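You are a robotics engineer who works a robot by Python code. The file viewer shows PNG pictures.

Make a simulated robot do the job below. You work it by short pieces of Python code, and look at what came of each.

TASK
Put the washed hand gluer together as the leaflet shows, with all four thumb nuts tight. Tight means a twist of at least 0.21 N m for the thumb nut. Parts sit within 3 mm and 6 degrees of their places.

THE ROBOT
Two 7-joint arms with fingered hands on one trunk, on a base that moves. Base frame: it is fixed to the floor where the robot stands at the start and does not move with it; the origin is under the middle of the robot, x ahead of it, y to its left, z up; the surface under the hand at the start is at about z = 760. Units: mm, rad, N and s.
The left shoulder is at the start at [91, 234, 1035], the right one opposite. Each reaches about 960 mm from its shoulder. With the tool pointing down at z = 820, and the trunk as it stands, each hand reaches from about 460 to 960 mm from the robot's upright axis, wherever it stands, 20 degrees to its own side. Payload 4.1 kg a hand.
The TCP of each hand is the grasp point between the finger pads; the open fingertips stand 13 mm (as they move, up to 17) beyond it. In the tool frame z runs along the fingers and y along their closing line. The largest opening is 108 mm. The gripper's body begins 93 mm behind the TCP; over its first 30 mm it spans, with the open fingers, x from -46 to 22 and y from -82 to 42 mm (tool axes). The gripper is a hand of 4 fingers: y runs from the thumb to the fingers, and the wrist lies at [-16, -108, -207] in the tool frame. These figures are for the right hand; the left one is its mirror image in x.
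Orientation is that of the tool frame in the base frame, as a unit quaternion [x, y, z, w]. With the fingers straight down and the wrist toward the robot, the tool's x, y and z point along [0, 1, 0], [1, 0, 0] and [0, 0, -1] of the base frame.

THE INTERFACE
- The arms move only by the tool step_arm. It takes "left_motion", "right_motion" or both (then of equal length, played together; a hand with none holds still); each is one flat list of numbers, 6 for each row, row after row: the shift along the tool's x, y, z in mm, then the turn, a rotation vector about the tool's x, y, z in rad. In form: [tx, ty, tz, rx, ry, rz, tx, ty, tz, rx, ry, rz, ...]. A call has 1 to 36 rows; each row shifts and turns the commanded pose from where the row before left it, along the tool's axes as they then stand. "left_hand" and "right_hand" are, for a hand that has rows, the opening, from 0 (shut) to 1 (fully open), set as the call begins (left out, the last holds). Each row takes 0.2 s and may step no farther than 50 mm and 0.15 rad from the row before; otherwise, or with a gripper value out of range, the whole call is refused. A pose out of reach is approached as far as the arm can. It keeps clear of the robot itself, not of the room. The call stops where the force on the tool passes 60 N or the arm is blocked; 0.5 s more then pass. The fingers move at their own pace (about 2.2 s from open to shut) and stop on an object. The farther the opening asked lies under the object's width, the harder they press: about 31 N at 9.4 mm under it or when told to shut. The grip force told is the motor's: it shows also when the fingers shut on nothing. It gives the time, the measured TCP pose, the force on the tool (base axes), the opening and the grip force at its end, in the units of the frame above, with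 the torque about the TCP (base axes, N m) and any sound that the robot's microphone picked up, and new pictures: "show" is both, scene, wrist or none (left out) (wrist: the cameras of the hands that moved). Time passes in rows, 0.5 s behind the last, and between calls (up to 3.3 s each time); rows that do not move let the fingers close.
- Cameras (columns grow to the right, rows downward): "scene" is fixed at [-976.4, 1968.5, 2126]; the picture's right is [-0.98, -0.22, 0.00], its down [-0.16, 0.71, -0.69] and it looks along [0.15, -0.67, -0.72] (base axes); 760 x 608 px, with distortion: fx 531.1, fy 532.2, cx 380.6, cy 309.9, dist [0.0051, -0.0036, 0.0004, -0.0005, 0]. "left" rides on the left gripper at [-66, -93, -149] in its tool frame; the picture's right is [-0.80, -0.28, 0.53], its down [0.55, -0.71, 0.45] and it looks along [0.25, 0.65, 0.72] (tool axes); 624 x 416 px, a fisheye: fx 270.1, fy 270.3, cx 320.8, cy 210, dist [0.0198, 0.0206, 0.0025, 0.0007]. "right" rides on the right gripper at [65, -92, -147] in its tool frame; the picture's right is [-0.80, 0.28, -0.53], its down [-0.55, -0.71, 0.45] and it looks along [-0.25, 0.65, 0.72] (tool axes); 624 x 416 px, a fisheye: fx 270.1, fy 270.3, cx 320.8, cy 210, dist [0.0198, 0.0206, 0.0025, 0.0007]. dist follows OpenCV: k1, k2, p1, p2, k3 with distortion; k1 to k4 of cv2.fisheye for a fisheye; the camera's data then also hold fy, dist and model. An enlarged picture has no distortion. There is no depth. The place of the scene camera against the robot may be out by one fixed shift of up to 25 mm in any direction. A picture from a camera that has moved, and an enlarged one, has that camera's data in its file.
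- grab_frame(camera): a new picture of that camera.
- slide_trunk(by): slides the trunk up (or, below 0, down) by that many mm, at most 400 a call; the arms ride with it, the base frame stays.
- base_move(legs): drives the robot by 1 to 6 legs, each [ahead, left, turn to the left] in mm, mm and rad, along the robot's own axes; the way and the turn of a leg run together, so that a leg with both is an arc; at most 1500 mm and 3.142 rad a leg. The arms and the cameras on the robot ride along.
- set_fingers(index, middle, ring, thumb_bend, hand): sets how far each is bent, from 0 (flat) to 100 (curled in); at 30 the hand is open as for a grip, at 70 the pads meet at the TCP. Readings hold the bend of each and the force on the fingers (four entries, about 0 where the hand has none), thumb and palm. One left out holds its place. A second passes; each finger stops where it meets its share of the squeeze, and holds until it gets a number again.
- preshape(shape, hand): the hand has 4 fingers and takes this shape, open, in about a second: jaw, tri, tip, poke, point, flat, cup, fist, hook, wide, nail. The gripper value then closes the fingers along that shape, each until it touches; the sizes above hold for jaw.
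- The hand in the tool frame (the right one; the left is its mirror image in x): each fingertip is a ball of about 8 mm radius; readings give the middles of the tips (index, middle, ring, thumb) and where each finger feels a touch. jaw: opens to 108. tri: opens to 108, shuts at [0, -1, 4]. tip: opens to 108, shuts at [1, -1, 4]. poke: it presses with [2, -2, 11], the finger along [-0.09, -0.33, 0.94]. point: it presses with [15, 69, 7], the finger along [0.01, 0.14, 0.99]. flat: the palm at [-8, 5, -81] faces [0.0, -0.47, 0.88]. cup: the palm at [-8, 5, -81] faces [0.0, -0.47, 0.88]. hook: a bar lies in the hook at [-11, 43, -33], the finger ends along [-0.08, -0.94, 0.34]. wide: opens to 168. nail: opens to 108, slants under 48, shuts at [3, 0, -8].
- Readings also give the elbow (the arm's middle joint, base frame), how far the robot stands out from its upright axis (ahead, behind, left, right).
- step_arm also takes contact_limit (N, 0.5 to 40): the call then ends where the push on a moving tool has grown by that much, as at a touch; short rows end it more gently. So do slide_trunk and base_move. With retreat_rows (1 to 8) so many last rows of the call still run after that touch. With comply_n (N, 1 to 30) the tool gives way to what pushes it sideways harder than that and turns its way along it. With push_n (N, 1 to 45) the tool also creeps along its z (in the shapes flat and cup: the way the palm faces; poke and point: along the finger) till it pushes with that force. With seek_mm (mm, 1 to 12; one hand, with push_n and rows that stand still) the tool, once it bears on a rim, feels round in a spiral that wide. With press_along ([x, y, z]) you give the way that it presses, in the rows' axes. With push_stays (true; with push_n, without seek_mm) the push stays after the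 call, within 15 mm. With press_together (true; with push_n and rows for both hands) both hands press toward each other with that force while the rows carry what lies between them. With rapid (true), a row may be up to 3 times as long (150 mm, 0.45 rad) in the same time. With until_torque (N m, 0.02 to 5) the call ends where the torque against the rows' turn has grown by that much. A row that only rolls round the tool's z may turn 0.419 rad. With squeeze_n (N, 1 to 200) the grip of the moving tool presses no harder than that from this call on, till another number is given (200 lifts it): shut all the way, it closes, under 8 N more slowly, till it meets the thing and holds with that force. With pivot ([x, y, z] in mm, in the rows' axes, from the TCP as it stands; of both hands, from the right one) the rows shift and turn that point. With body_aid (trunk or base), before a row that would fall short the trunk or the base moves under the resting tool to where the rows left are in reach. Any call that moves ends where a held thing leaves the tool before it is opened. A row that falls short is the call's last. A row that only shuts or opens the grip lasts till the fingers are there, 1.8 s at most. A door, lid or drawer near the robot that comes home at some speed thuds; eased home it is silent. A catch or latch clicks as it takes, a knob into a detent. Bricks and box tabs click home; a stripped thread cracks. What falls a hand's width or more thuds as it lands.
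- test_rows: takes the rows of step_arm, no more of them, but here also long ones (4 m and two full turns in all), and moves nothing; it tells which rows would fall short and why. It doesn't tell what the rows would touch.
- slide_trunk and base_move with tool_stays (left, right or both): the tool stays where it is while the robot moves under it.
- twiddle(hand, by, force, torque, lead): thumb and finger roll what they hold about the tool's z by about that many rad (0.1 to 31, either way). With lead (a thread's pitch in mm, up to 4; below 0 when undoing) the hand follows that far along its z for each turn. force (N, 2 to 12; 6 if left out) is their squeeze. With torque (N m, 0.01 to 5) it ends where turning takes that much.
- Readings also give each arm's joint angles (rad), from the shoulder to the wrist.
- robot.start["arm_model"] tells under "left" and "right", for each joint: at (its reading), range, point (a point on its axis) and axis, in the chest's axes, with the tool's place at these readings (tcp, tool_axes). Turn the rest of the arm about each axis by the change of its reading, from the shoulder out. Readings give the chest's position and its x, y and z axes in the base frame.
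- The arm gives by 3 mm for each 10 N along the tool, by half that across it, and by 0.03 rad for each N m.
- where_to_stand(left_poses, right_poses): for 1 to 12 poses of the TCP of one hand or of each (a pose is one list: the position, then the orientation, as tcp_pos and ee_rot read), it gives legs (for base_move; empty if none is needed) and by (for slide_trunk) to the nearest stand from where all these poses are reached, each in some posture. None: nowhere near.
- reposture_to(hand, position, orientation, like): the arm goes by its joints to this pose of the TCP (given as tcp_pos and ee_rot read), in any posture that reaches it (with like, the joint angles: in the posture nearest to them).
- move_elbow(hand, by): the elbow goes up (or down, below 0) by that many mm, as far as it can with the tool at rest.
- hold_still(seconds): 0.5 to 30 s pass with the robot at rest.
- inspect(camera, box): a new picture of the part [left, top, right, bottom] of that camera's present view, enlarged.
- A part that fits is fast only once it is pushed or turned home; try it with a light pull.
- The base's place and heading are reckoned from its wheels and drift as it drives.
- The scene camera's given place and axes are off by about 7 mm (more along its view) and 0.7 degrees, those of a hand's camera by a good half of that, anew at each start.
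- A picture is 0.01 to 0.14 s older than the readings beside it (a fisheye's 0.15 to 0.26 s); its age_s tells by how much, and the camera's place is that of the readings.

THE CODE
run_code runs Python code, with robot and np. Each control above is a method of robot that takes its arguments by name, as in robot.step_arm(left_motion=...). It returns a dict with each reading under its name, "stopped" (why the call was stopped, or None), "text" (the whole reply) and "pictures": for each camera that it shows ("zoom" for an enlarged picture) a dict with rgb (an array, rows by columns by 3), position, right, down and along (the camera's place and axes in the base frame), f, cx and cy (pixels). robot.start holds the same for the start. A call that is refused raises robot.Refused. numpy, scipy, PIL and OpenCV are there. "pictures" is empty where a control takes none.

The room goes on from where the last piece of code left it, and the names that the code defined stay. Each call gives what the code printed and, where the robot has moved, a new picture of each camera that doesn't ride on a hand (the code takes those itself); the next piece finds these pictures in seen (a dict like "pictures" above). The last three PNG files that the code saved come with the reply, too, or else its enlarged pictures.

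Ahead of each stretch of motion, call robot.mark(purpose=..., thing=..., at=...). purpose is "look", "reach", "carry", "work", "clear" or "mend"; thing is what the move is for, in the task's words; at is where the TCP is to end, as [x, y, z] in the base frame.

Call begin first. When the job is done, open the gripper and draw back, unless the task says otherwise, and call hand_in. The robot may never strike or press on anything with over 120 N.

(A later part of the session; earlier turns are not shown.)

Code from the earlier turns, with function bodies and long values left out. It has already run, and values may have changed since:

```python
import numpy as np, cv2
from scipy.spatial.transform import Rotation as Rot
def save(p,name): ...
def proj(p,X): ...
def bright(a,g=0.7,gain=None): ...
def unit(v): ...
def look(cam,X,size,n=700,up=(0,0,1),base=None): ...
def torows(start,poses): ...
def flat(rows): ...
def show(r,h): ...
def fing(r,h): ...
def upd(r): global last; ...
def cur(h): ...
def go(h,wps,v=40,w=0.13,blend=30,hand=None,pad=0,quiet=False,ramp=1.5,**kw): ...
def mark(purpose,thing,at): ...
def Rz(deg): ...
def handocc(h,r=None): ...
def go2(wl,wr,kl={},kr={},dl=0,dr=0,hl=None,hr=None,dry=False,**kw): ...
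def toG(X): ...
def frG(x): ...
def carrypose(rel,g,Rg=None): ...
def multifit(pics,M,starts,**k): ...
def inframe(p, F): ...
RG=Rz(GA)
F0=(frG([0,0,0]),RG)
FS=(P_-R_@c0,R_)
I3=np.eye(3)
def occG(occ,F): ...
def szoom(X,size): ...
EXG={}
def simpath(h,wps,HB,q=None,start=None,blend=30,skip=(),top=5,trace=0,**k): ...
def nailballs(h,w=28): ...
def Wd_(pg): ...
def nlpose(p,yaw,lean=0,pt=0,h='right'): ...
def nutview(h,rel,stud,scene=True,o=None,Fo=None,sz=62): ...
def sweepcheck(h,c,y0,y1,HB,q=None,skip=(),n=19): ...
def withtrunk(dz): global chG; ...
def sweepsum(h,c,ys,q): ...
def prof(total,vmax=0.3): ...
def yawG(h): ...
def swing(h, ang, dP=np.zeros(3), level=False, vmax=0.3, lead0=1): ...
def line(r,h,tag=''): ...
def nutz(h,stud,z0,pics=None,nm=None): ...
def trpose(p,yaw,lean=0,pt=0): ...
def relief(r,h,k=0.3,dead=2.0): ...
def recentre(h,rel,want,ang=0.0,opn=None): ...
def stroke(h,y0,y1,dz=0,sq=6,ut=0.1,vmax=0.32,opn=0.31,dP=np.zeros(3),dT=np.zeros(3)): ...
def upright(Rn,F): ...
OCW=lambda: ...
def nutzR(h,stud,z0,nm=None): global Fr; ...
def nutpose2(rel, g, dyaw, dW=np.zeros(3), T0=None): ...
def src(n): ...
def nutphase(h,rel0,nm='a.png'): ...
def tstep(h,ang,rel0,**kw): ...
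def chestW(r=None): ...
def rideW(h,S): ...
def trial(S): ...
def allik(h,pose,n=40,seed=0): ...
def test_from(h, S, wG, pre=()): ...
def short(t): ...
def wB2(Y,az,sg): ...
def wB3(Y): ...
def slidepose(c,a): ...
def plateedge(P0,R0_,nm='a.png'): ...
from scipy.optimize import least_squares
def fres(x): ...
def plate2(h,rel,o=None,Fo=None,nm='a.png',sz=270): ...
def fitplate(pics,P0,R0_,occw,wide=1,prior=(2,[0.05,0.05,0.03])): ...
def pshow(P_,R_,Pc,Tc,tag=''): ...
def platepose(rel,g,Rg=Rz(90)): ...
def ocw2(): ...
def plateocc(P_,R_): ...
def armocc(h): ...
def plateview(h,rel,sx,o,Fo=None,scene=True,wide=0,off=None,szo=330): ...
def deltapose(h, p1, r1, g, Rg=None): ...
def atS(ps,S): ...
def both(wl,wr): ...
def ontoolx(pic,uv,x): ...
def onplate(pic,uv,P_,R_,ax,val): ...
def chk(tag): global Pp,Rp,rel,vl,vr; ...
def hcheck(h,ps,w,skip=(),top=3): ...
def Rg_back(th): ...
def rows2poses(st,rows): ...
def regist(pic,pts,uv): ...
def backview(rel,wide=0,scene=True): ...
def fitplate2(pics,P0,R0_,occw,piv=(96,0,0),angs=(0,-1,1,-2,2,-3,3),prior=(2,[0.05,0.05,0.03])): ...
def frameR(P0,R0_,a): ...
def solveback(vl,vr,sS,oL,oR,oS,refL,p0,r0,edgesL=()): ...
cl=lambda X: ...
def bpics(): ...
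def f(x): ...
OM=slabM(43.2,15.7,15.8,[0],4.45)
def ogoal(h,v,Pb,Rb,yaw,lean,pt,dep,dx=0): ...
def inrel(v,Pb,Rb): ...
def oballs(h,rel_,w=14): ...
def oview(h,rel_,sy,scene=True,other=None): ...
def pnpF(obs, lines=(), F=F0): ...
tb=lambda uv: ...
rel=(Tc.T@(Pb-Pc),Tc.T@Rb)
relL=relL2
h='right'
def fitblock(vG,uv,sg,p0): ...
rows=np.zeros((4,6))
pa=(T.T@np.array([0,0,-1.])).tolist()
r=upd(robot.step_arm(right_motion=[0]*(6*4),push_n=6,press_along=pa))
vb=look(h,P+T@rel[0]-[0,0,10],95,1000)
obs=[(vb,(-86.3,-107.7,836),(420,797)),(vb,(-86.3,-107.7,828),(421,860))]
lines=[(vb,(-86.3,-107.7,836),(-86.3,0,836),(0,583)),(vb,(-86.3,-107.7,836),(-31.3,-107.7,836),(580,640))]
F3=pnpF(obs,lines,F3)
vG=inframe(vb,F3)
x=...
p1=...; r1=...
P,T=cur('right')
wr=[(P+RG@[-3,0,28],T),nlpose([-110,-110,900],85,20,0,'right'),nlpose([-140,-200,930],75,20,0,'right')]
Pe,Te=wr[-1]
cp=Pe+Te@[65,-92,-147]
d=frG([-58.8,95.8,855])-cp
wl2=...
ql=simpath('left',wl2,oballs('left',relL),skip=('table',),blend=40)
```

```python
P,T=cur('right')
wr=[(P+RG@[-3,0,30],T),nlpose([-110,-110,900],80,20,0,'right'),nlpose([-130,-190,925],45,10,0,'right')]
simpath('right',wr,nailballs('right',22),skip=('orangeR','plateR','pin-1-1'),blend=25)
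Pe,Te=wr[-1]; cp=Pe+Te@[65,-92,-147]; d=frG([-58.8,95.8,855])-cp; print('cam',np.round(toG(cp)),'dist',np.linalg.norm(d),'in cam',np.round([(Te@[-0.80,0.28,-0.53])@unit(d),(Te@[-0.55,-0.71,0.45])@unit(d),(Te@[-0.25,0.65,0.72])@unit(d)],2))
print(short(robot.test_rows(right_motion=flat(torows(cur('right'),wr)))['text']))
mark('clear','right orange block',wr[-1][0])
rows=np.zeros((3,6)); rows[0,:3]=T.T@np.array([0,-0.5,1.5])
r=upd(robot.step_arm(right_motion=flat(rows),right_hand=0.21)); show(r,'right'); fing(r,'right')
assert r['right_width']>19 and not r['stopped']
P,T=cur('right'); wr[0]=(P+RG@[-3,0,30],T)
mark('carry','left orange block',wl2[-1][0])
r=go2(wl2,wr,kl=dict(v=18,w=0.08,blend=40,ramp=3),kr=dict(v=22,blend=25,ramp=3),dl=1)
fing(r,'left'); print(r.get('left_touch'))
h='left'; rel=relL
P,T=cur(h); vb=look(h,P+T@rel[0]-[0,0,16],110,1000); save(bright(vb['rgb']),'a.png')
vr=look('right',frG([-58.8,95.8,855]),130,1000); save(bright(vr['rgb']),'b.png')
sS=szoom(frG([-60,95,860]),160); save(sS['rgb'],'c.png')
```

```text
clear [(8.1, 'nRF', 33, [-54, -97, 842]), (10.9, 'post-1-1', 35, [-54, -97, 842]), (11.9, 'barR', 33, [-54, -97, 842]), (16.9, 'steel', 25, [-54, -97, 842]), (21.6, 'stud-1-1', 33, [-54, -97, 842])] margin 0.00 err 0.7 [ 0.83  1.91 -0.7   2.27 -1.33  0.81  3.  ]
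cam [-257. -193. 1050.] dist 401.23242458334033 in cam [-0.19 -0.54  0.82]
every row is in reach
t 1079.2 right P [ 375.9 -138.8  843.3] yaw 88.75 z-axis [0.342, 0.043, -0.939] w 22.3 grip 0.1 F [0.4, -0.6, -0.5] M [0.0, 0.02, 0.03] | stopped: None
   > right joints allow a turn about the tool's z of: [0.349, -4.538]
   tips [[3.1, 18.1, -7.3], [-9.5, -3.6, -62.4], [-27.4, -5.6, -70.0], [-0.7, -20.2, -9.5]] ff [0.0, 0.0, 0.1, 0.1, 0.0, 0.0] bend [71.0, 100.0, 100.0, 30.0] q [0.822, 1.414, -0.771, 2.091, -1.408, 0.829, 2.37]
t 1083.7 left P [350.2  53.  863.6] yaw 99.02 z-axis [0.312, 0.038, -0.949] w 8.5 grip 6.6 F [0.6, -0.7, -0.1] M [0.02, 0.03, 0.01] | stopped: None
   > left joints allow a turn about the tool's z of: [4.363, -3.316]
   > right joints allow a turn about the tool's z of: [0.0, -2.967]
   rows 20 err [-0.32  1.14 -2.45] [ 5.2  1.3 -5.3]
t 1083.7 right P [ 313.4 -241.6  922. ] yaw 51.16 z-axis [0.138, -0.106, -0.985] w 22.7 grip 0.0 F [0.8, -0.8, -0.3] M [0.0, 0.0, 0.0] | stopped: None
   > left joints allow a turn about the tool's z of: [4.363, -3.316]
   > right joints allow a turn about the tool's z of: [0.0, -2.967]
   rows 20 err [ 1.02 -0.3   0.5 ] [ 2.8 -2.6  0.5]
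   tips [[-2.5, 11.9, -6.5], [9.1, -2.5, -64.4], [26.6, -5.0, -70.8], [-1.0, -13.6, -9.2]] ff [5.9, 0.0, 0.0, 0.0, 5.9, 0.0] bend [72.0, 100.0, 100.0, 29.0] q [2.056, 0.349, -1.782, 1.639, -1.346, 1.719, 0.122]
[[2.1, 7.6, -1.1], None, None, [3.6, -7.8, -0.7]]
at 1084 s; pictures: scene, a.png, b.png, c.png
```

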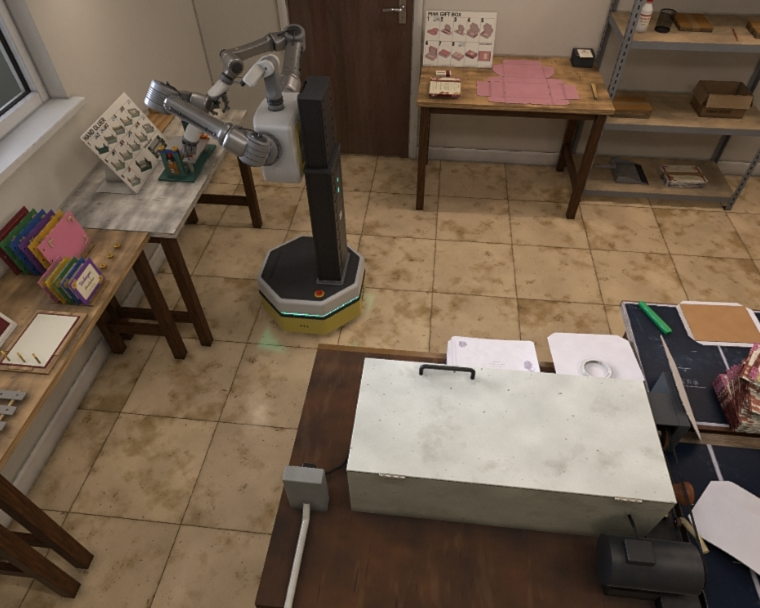

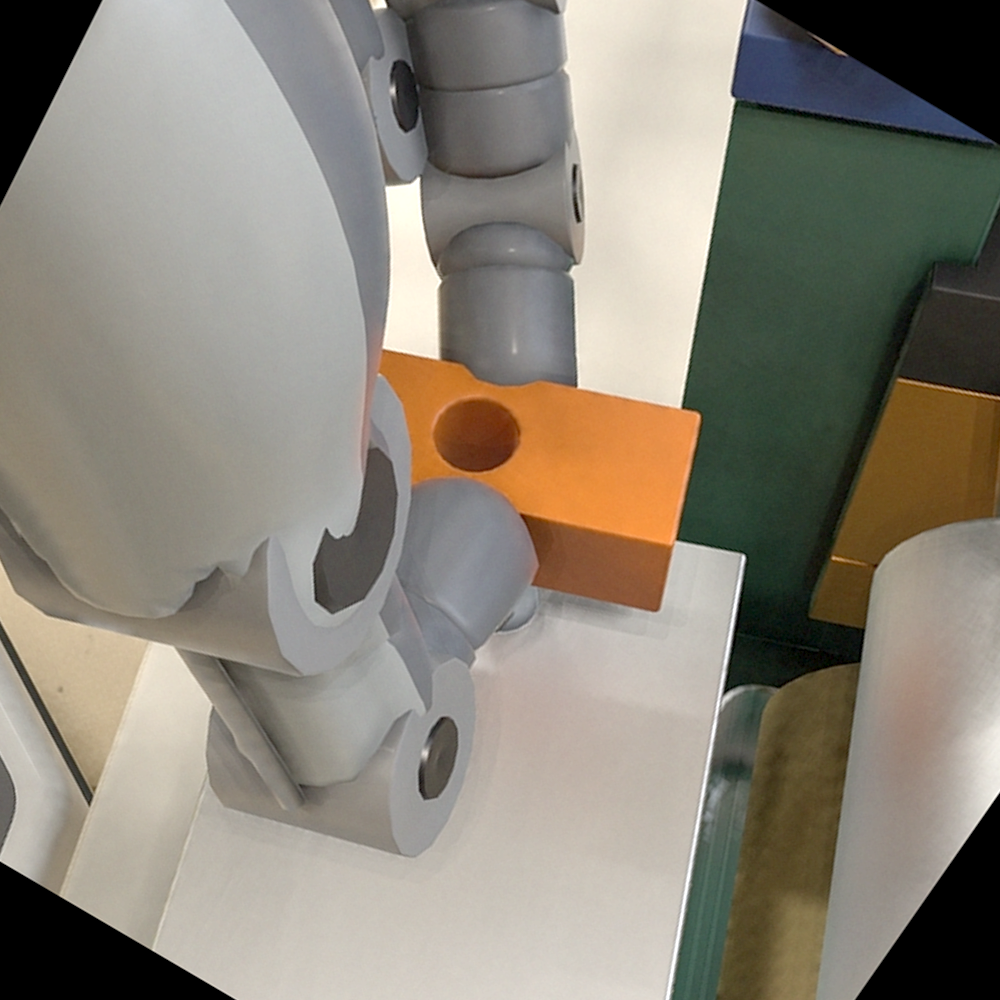

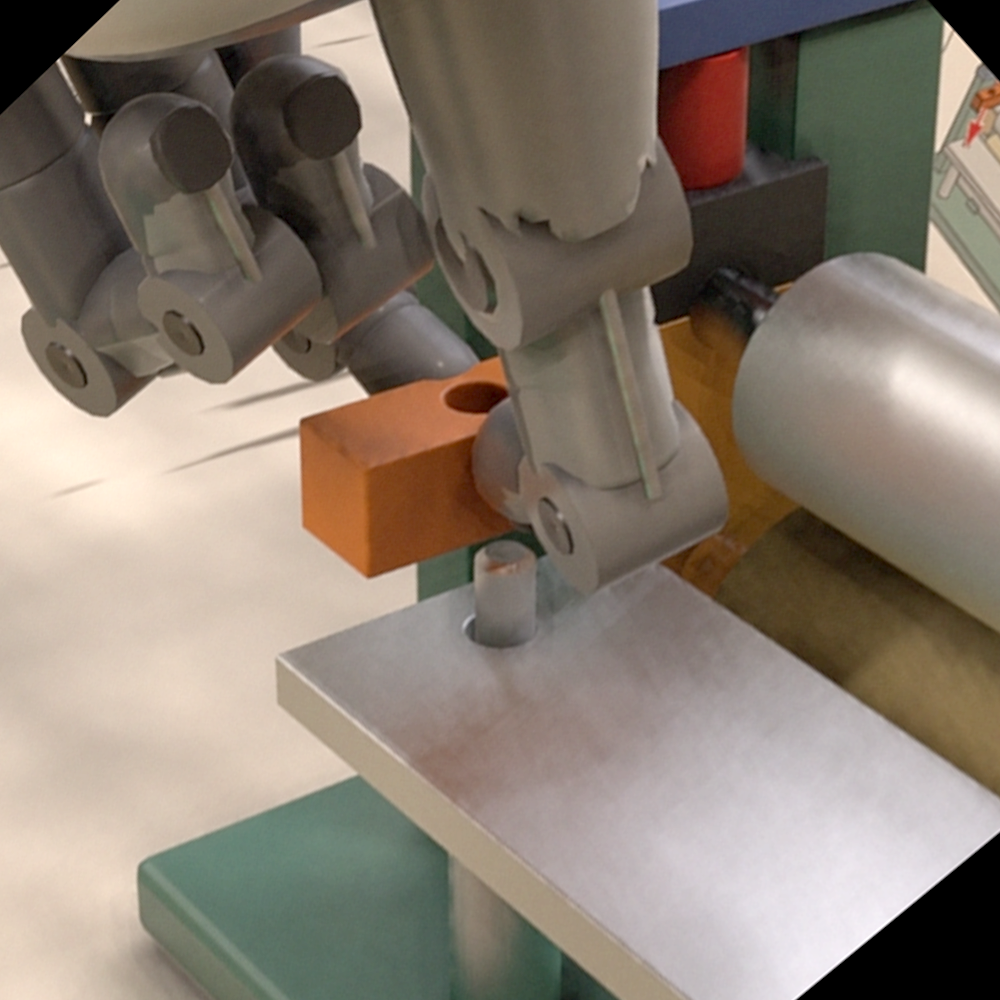

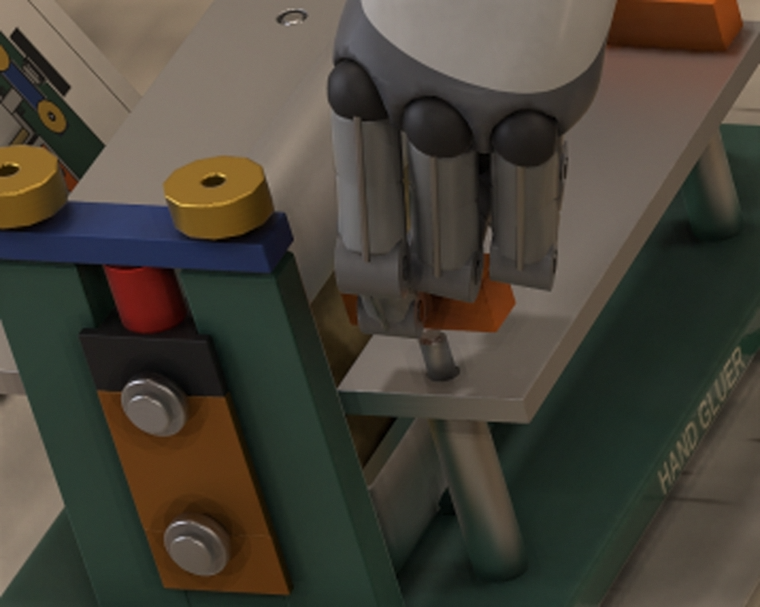

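```python
def solveO(views,p0,R0,dims=(43.6,15.8,15.8),sy=1):
    # views: (picG, refs[(X,uv)], lines[(A,B,uv)], blockpts[(sg,uv)], weight)
    n=len(views)
    def f(x):
        R=Rot.from_rotvec(np.radians(x[3:6])).as_matrix()@R0; e=[]
        for i,(pic,refs,lines,bp,wt) in enumerate(views):
            t=x[6+3*i:9+3*i]
            for X,uv in refs: e+=list((proj(pic,np.array(X,float)+t)[0]-uv)*wt)
            for A,B,uv in lines:
                a_,b_=proj(pic,np.array([A,B],float)+t); d=unit(b_-a_); e.append((d[0]*(uv[1]-a_[1])-d[1]*(uv[0]-a_[0]))*wt)
            for sg,uv in bp: e+=list((proj(pic,x[:3]+R@(np.array(sg,float)*[dims[0]/2,dims[1]/2,dims[2]])+t)[0]-uv)*wt)
        return np.r_[e,x[6:]*0.3]
    so=least_squares(f,np.r_[p0,np.zeros(3+3*n)],loss='soft_l1',f_scale=2); x=so.x; R=Rot.from_rotvec(np.radians(x[3:6])).as_matrix()@R0
    print('res',np.round(so.fun[:-3*n],1)); print('cam shifts',np.round(x[6:].reshape(-1,3),1).tolist())
    print('block',np.round(x[:3],2),'tilt',np.round(np.degrees(R[:2,2]),1),'yaw %.1f'%np.degrees(np.arctan2(R[1,0],R[0,0])),'foot-pin',np.round(x[:3]+R@[0,0,-dims[2]]-[-58.8,sy*95.8,849],2))
    return x[:3],R
CO=(-86.3,107.7,836); COb=(-86.3,107.7,828); CI=(-31.3,107.7,836); HO=(-58.8,95.8,836); PTp=(-58.8,95.8,849)
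FE=((-86.3,107.7,836),(-86.3,0,836)); IE=((-31.3,107.7,836),(-31.3,0,836)); EE=(CO,CI)
V=[(inframe(vr,F0),[(CO,(278,657)),(COb,(278,703)),(HO,(500,628)),(PTp,(505,552))],[FE+((690,997),),IE+((998,830),)],[((-1,1,0),(300,421)),((-1,-1,0),(368,467)),((-1,-1,-1),(368,578)),((-1,1,-1),(303,526)),((0,0,0),(476,397))],1),
   (inframe(vb,F0),[(CI,(744,553)),((-43,127.8,895),(735,100))],[IE+((670,997),),FE+((155,950),),EE+((680,540),)],[((1,1,0),(700,411)),((1,-1,0),(673,546)),((1,-1,-1),(658,612)),((0,0,0),(477,434))],1),
   (inframe(sS,FS),[(CO,(524,400)),(COb,(528,421)),(HO,(441,372)),(PTp,(432,339))],[],[((-1,1,-1),(496,332)),((-1,-1,-1),(515,298))],1.5)]
p1,r1=solveO(V,np.array([-60,96,872.]),I3)
P,T=cur(h); print('by readings',np.round(toG(P+T@rel[0]),1))
```

```text
res [  0.9  -2.1   2.9   1.8  -1.2   2.9  -6.2  -3.6  -6.9  18.5   0.1  -2.2  -1.5   1.2   0.9  -0.3   0.7   0.2   0.4   0.8   0.7   2.7  -0.9 -14.5  -3.8   2.6
  -2.7   0.3   1.3  -0.3  -1.8   0.2  -0.2   0.7  -0.3  -5.5  -0.5  -0.5   4.9   3.    1.1  -1.9  -9.7   0.8  -4.6   1.7   2.1]
cam shifts [[2.9, 4.4, -4.5], [-0.6, -0.1, -2.5], [-0.3, -0.6, -0.6]]
block [-61.84  96.47 872.38] tilt [0.5 0.5] yaw -0.4 foot-pin [-3.17  0.53  7.58]
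by readings [-60.2  96.9 871.6]
at 1084 s; pictures: none, as the robot has not moved
```

```python
w=deltapose(h,p1,r1,[-58.3,95.5,867.8],Rz(0.5))
P_before=cur(h)[0]
r=go(h,[w],v=3,pad=2,contact_limit=4); print('moved',np.round(RG.T@(cur(h)[0]-P_before),2)); fing(r,h)
def lpics():
    P,T=cur('left'); vb=look('left',P+T@rel[0]-[0,0,16],110,1000); save(bright(vb['rgb']),'a.png')
    vr=look('right',frG([-58.8,95.8,855]),90,1000); save(bright(vr['rgb']),'b.png')
    sS=szoom(frG([-60,95,860]),160); save(cv2.resize(bright(sS['rgb'])[230:450,330:550],(880,880),interpolation=cv2.INTER_CUBIC),'c.png')
    return vb,vr,sS
vb,vr,sS=lpics()
```

```text
t 1085.4 left P [353.7  51.5 859.3] yaw 100.08 z-axis [0.315, 0.045, -0.948] w 8.5 grip 6.8 F [-0.8, -0.4, -0.1] M [0.0, 0.02, -0.02] | stopped: None
   > left joints allow a turn about the tool's z of: [4.363, -3.316]
   rows 6 err [-0.22 -0.96  0.27] [-8.3  2.8  2.7]
moved [ 3.32 -1.78 -4.3 ]
   tips [[-2.5, 11.9, -6.5], [9.1, -2.5, -64.4], [26.6, -5.0, -70.8], [-1.0, -13.6, -9.2]] ff [5.9, 0.1, 0.0, 0.0, 5.9, 0.0] bend [72.0, 100.0, 100.0, 29.0] q [2.049, 0.337, -1.789, 1.62, -1.346, 1.721, 0.131]
at 1085 s; pictures: scene, a.png, b.png, c.png
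```

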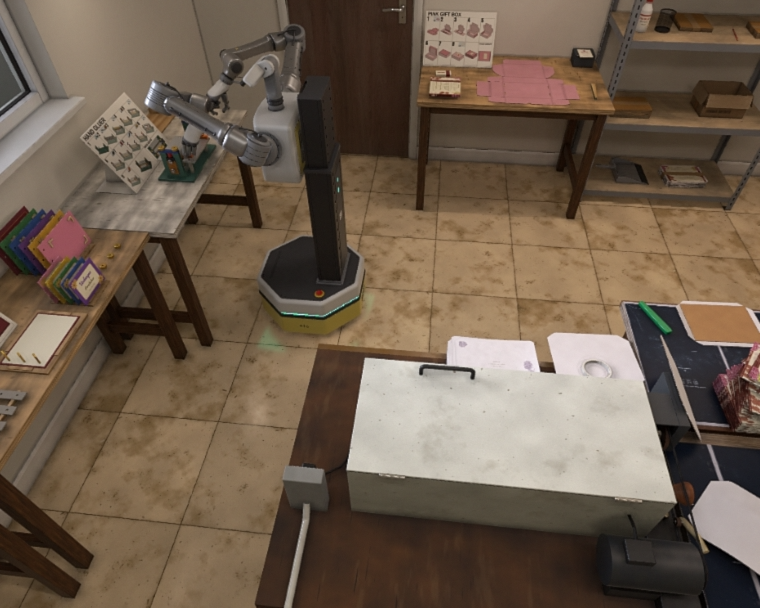

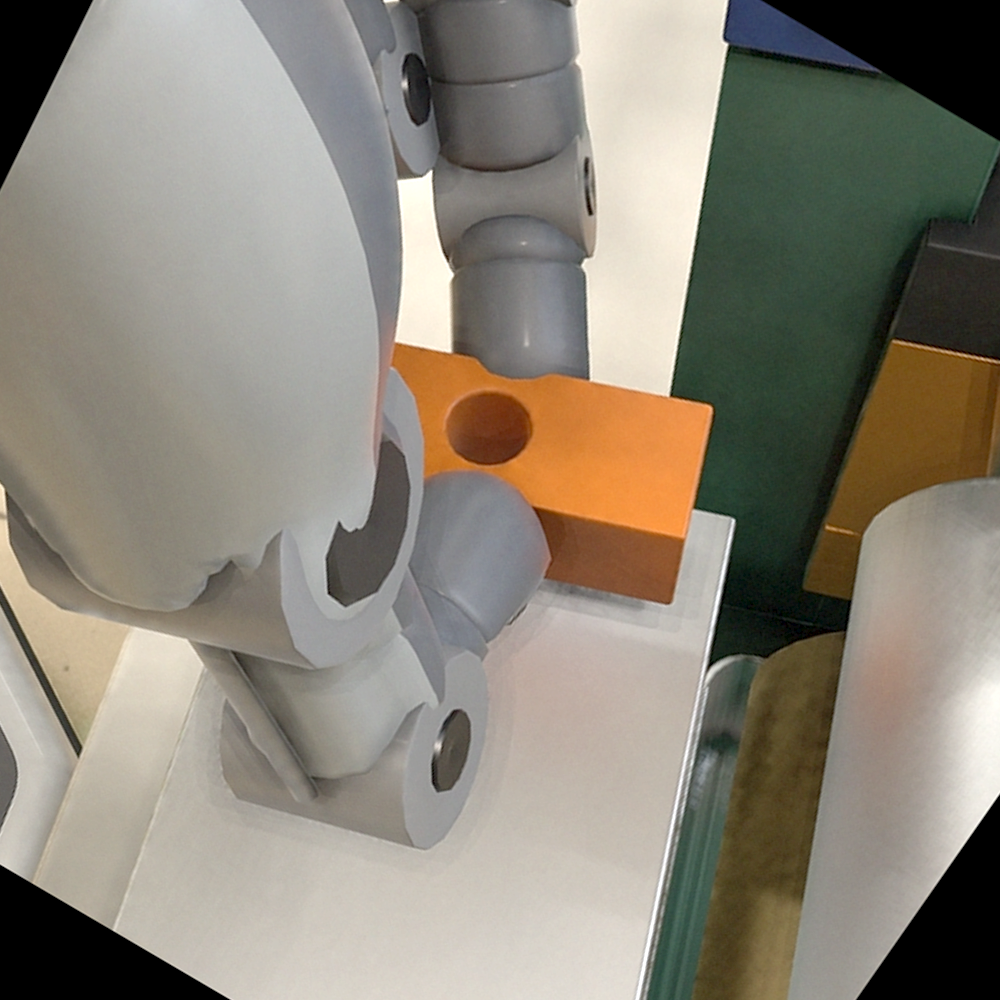

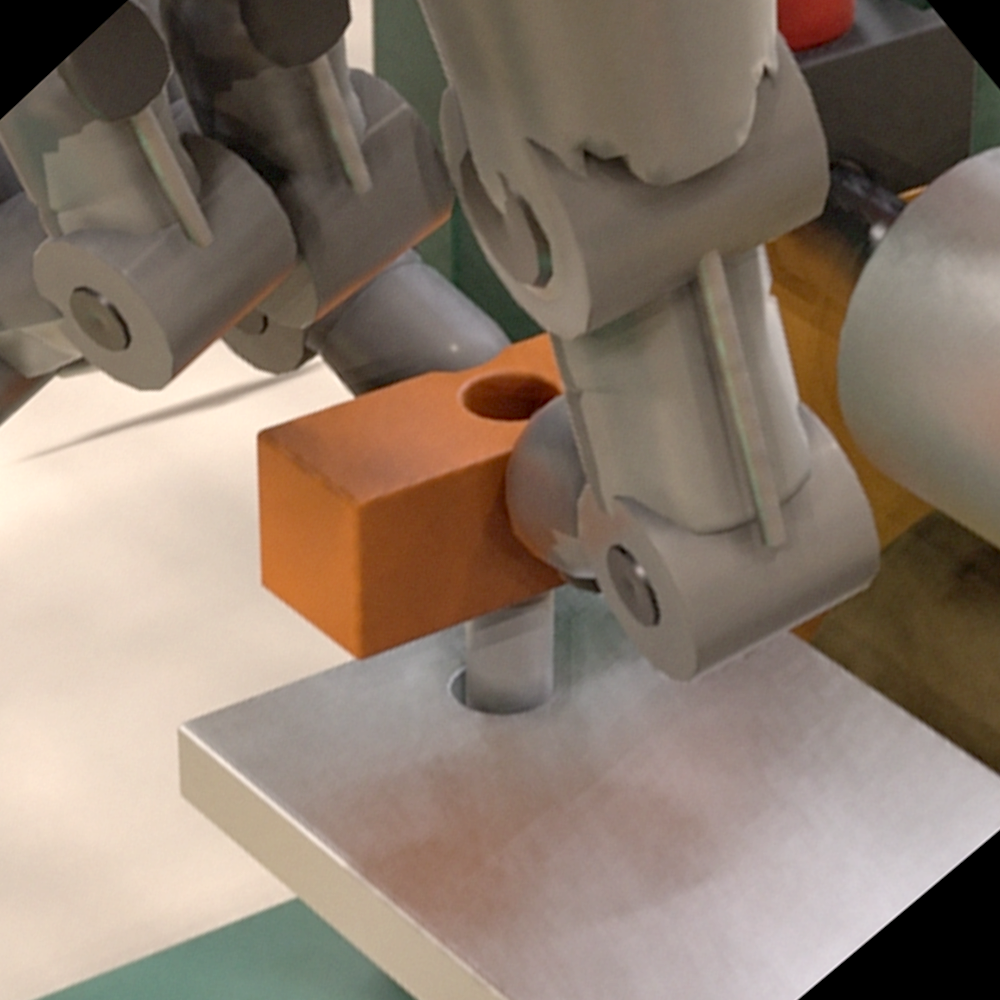

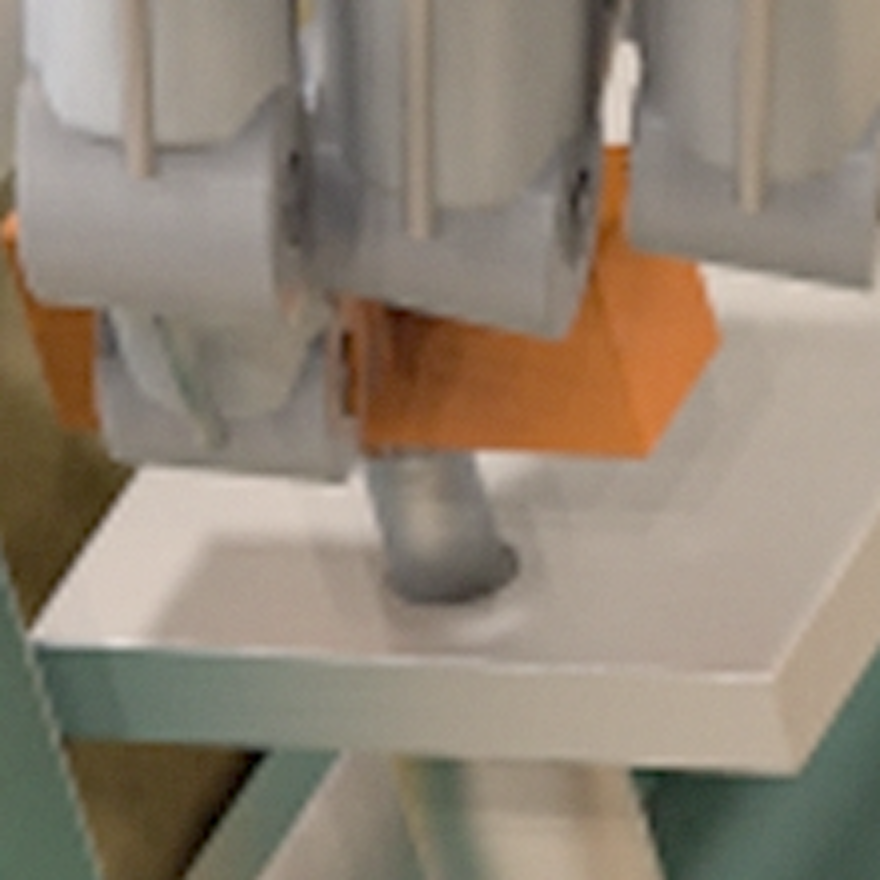

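```python
sc4=lambda x,y:(330+x/4-0.375,230+y/4-0.375)
V=[(inframe(vr,F0),[(CO,(180,726)),(COb,(181,793)),(HO,(501,686))],[FE+((505,997),),EE+((440,636),)],[((-1,1,0),(258,433)),((-1,-1,0),(359,502)),((-1,-1,-1),(360,659)),((-1,1,-1),(263,584)),((0,0,0),(510,396))],0.7),
   (inframe(vb,F0),[(CI,(734,518))],[IE+((638,997),),FE+((115,928),)],[((1,1,0),(713,405)),((1,-1,0),(685,540)),((1,-1,-1),(671,604)),((0,0,0),(489,427))],1),
   (inframe(sS,FS),[(CO,sc4(776,676)),(COb,sc4(797,772)),(HO,sc4(454,570)),(CI,sc4(28,642))],[],[((-1,1,-1),sc4(648,457)),((-1,-1,-1),sc4(722,342)),((1,1,-1),sc4(62,430))],2.5)]
p1,r1=solveO(V,np.array([-58.5,95.5,868.]),I3)
```

```text
res [ 0.7 -3.1  2.2  1.1  0.9  0.4 -0.7  5.6 -0.5 -1.9 -1.1  1.7 -0.2  1.2 -1.1 -0.2  0.8  0.7 -0.2  0.8 -3.4 -0.7  0.5  0.2  0.6 -1.7  0.5  0.9  1.   0.2 -6.5
  1.2 -1.3  2.8  1.3  0.1  1.  -2.2  0.3 -0.2  1.2 -0.7 -0.4 -0.4]
cam shifts [[0.9, 0.9, -1.7], [0.1, -0.2, -0.3], [-1.0, 0.3, 0.2]]
block [-58.12  95.43 866.53] tilt [ 0.1 -0.2] yaw 0.6 foot-pin [ 0.66 -0.3   1.73]
at 1085 s; pictures: none, as the robot has not moved
```

```python
w=deltapose(h,p1,r1,[-58.2,95.5,854.5],Rz(0.3))
P_before=cur(h)[0]
r=go(h,[w],v=2.2,pad=1,contact_limit=2.5); print('moved',np.round(RG.T@(cur(h)[0]-P_before),2)); fing(r,h); print(r.get('left_touch'))
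vb,vr,sS=lpics()
```

```text
t 1087.5 left P [353.2  50.9 846.9] yaw 100.08 z-axis [0.315, 0.045, -0.948] w 8.4 grip 6.9 F [-0.9, -0.6, 0.1] M [-0.01, 0.01, -0.02] | stopped: None
   > left joints allow a turn about the tool's z of: [4.363, -3.316]
   rows 8 err [-0.34 -0.61 -0.37] [3.9 1.6 4.6]
moved [ -0.46  -0.55 -12.4 ]
   tips [[-2.5, 11.9, -6.5], [9.1, -2.5, -64.4], [26.6, -5.0, -70.8], [-1.0, -13.6, -9.2]] ff [5.8, 0.0, 0.0, 0.0, 5.7, 0.0] bend [72.0, 100.0, 100.0, 29.0] q [2.046, 0.323, -1.812, 1.62, -1.346, 1.695, 0.141]
[[2.7, 8.2, -1.3], None, None, [4.3, -7.0, -1.4]]
at 1087 s; pictures: scene, a.png, b.png, c.png
```

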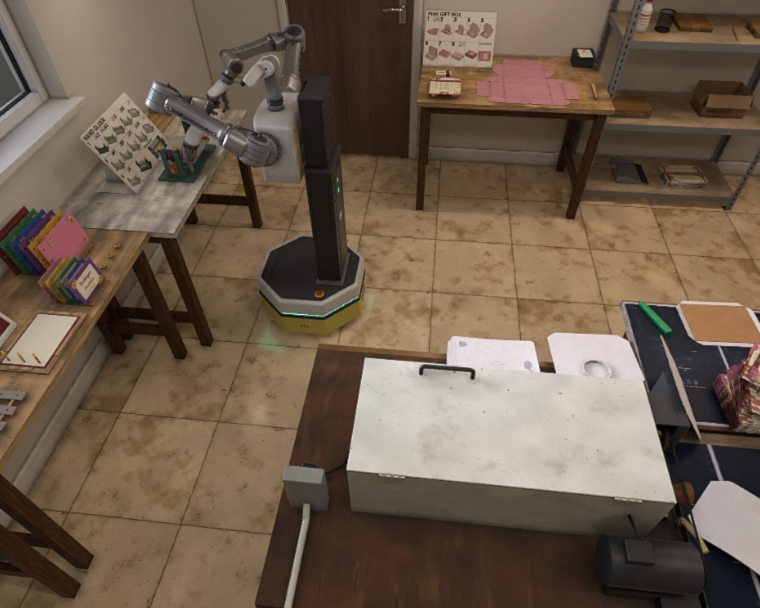

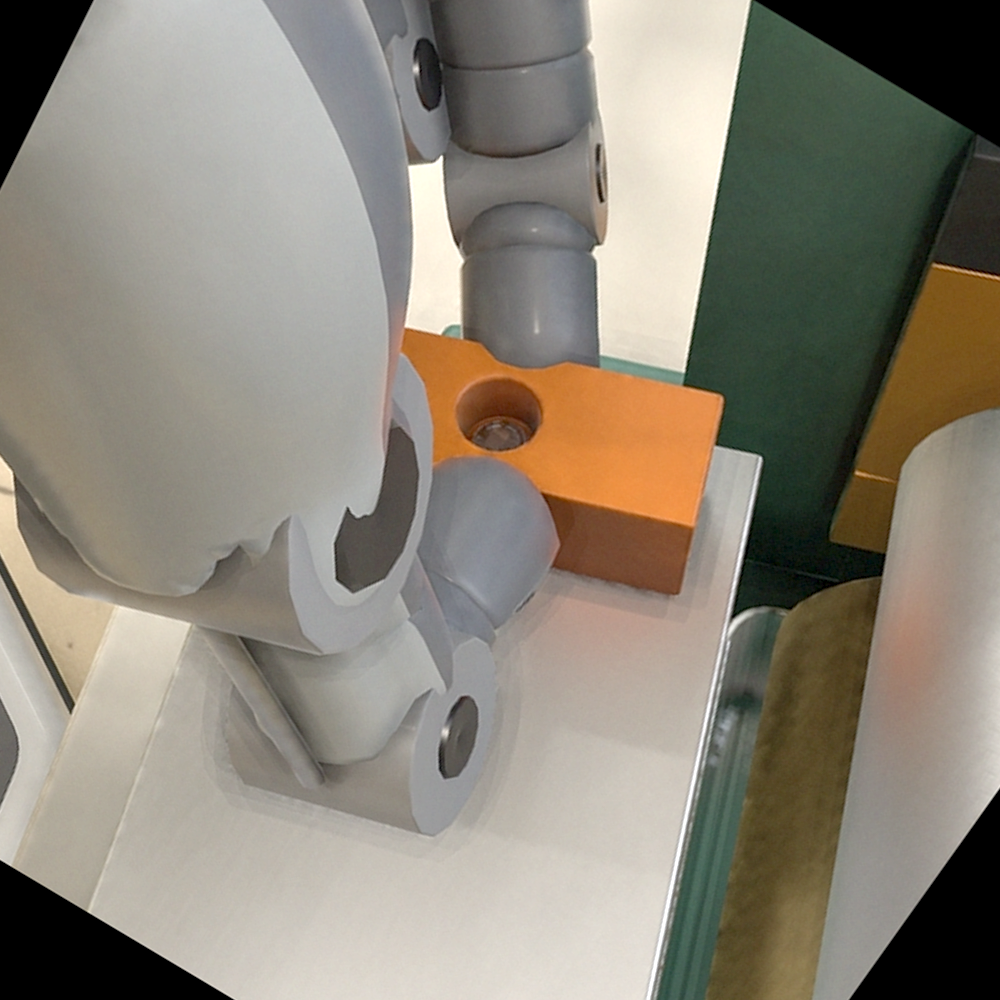

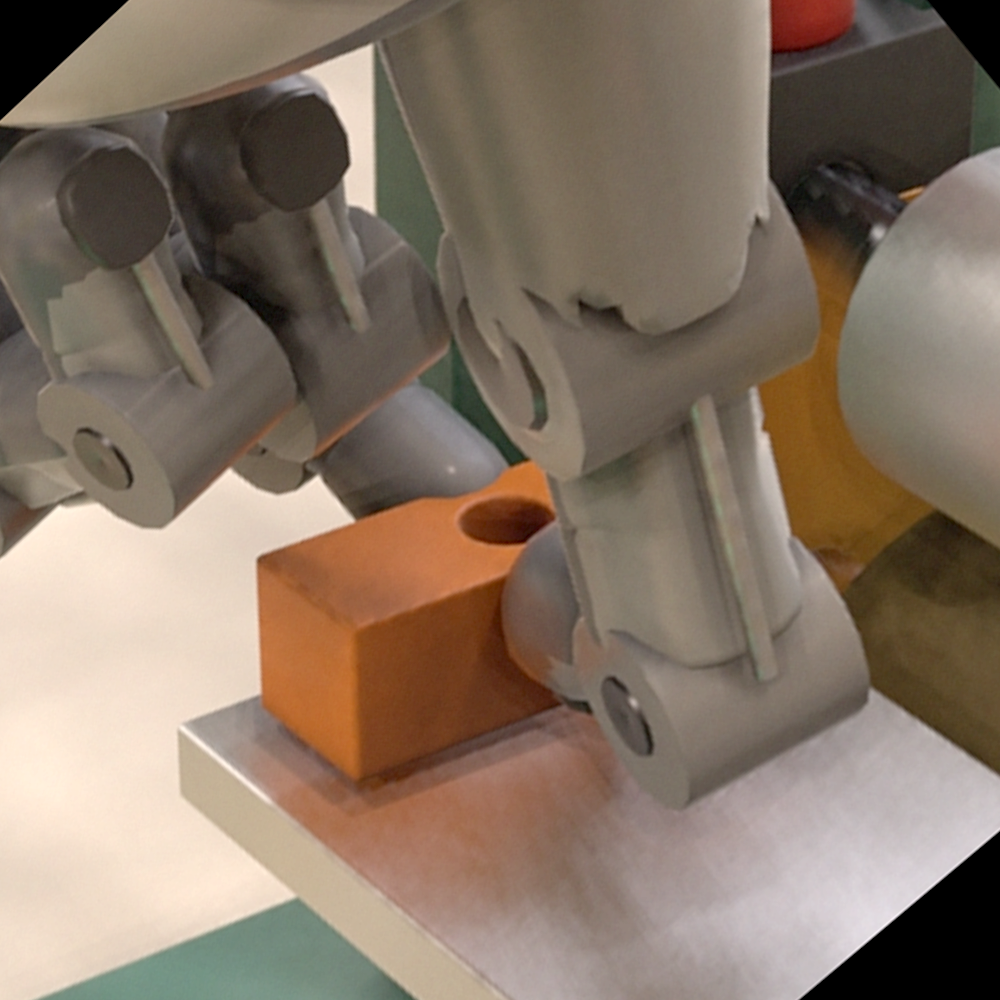

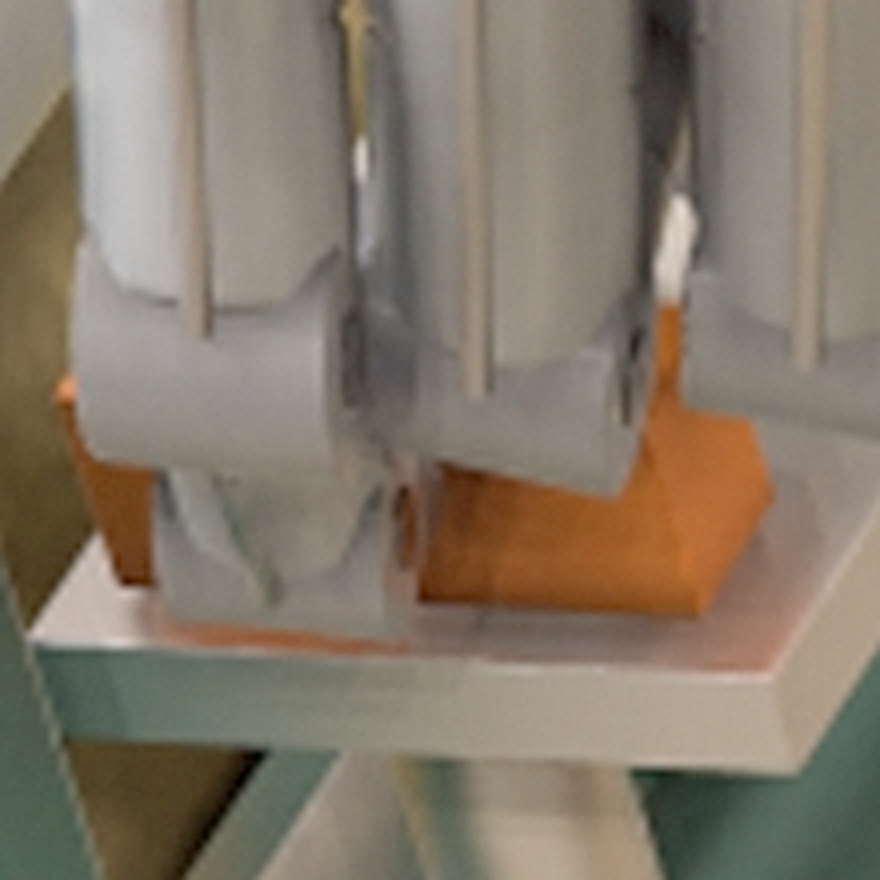

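```python
P,T=cur(h); pa=(T.T@np.array([0,0,-1.])).tolist()
mark('work','left orange block',P-[0,0,3])
rows=np.zeros((6,6)); rows[:2,:3]=T.T@np.array([0,0,-1.0])
r=upd(robot.step_arm(left_motion=flat(rows),push_n=6,press_along=pa,squeeze_n=9)); show(r,h); fing(r,h); print(r.get('left_mean force'),r.get('left_touch'))
vb,vr,sS=lpics()
```

```text
t 1089.2 left P [352.3  50.9 845.3] yaw 99.98 z-axis [0.317, 0.047, -0.947] w 8.5 grip 9.0 F [2.0, 0.2, 5.4] M [0.0, 0.0, -0.03] | stopped: None
   > left joints allow a turn about the tool's z of: [4.363, -3.142]
   > heard: snap
   tips [[-4.2, 11.7, -7.1], [9.1, -2.5, -64.4], [26.6, -5.0, -70.8], [-1.0, -13.6, -9.2]] ff [8.9, 0.0, 0.0, 0.1, 8.9, 0.0] bend [72.0, 100.0, 100.0, 30.0] q [2.042, 0.319, -1.813, 1.62, -1.349, 1.693, 0.145]
[0.64, 0.05, 6.38] [[0.5, 8.9, 0.6], None, None, [-1.8, -8.9, -2.0]]
at 1089 s; pictures: scene, a.png, b.png, c.png
```

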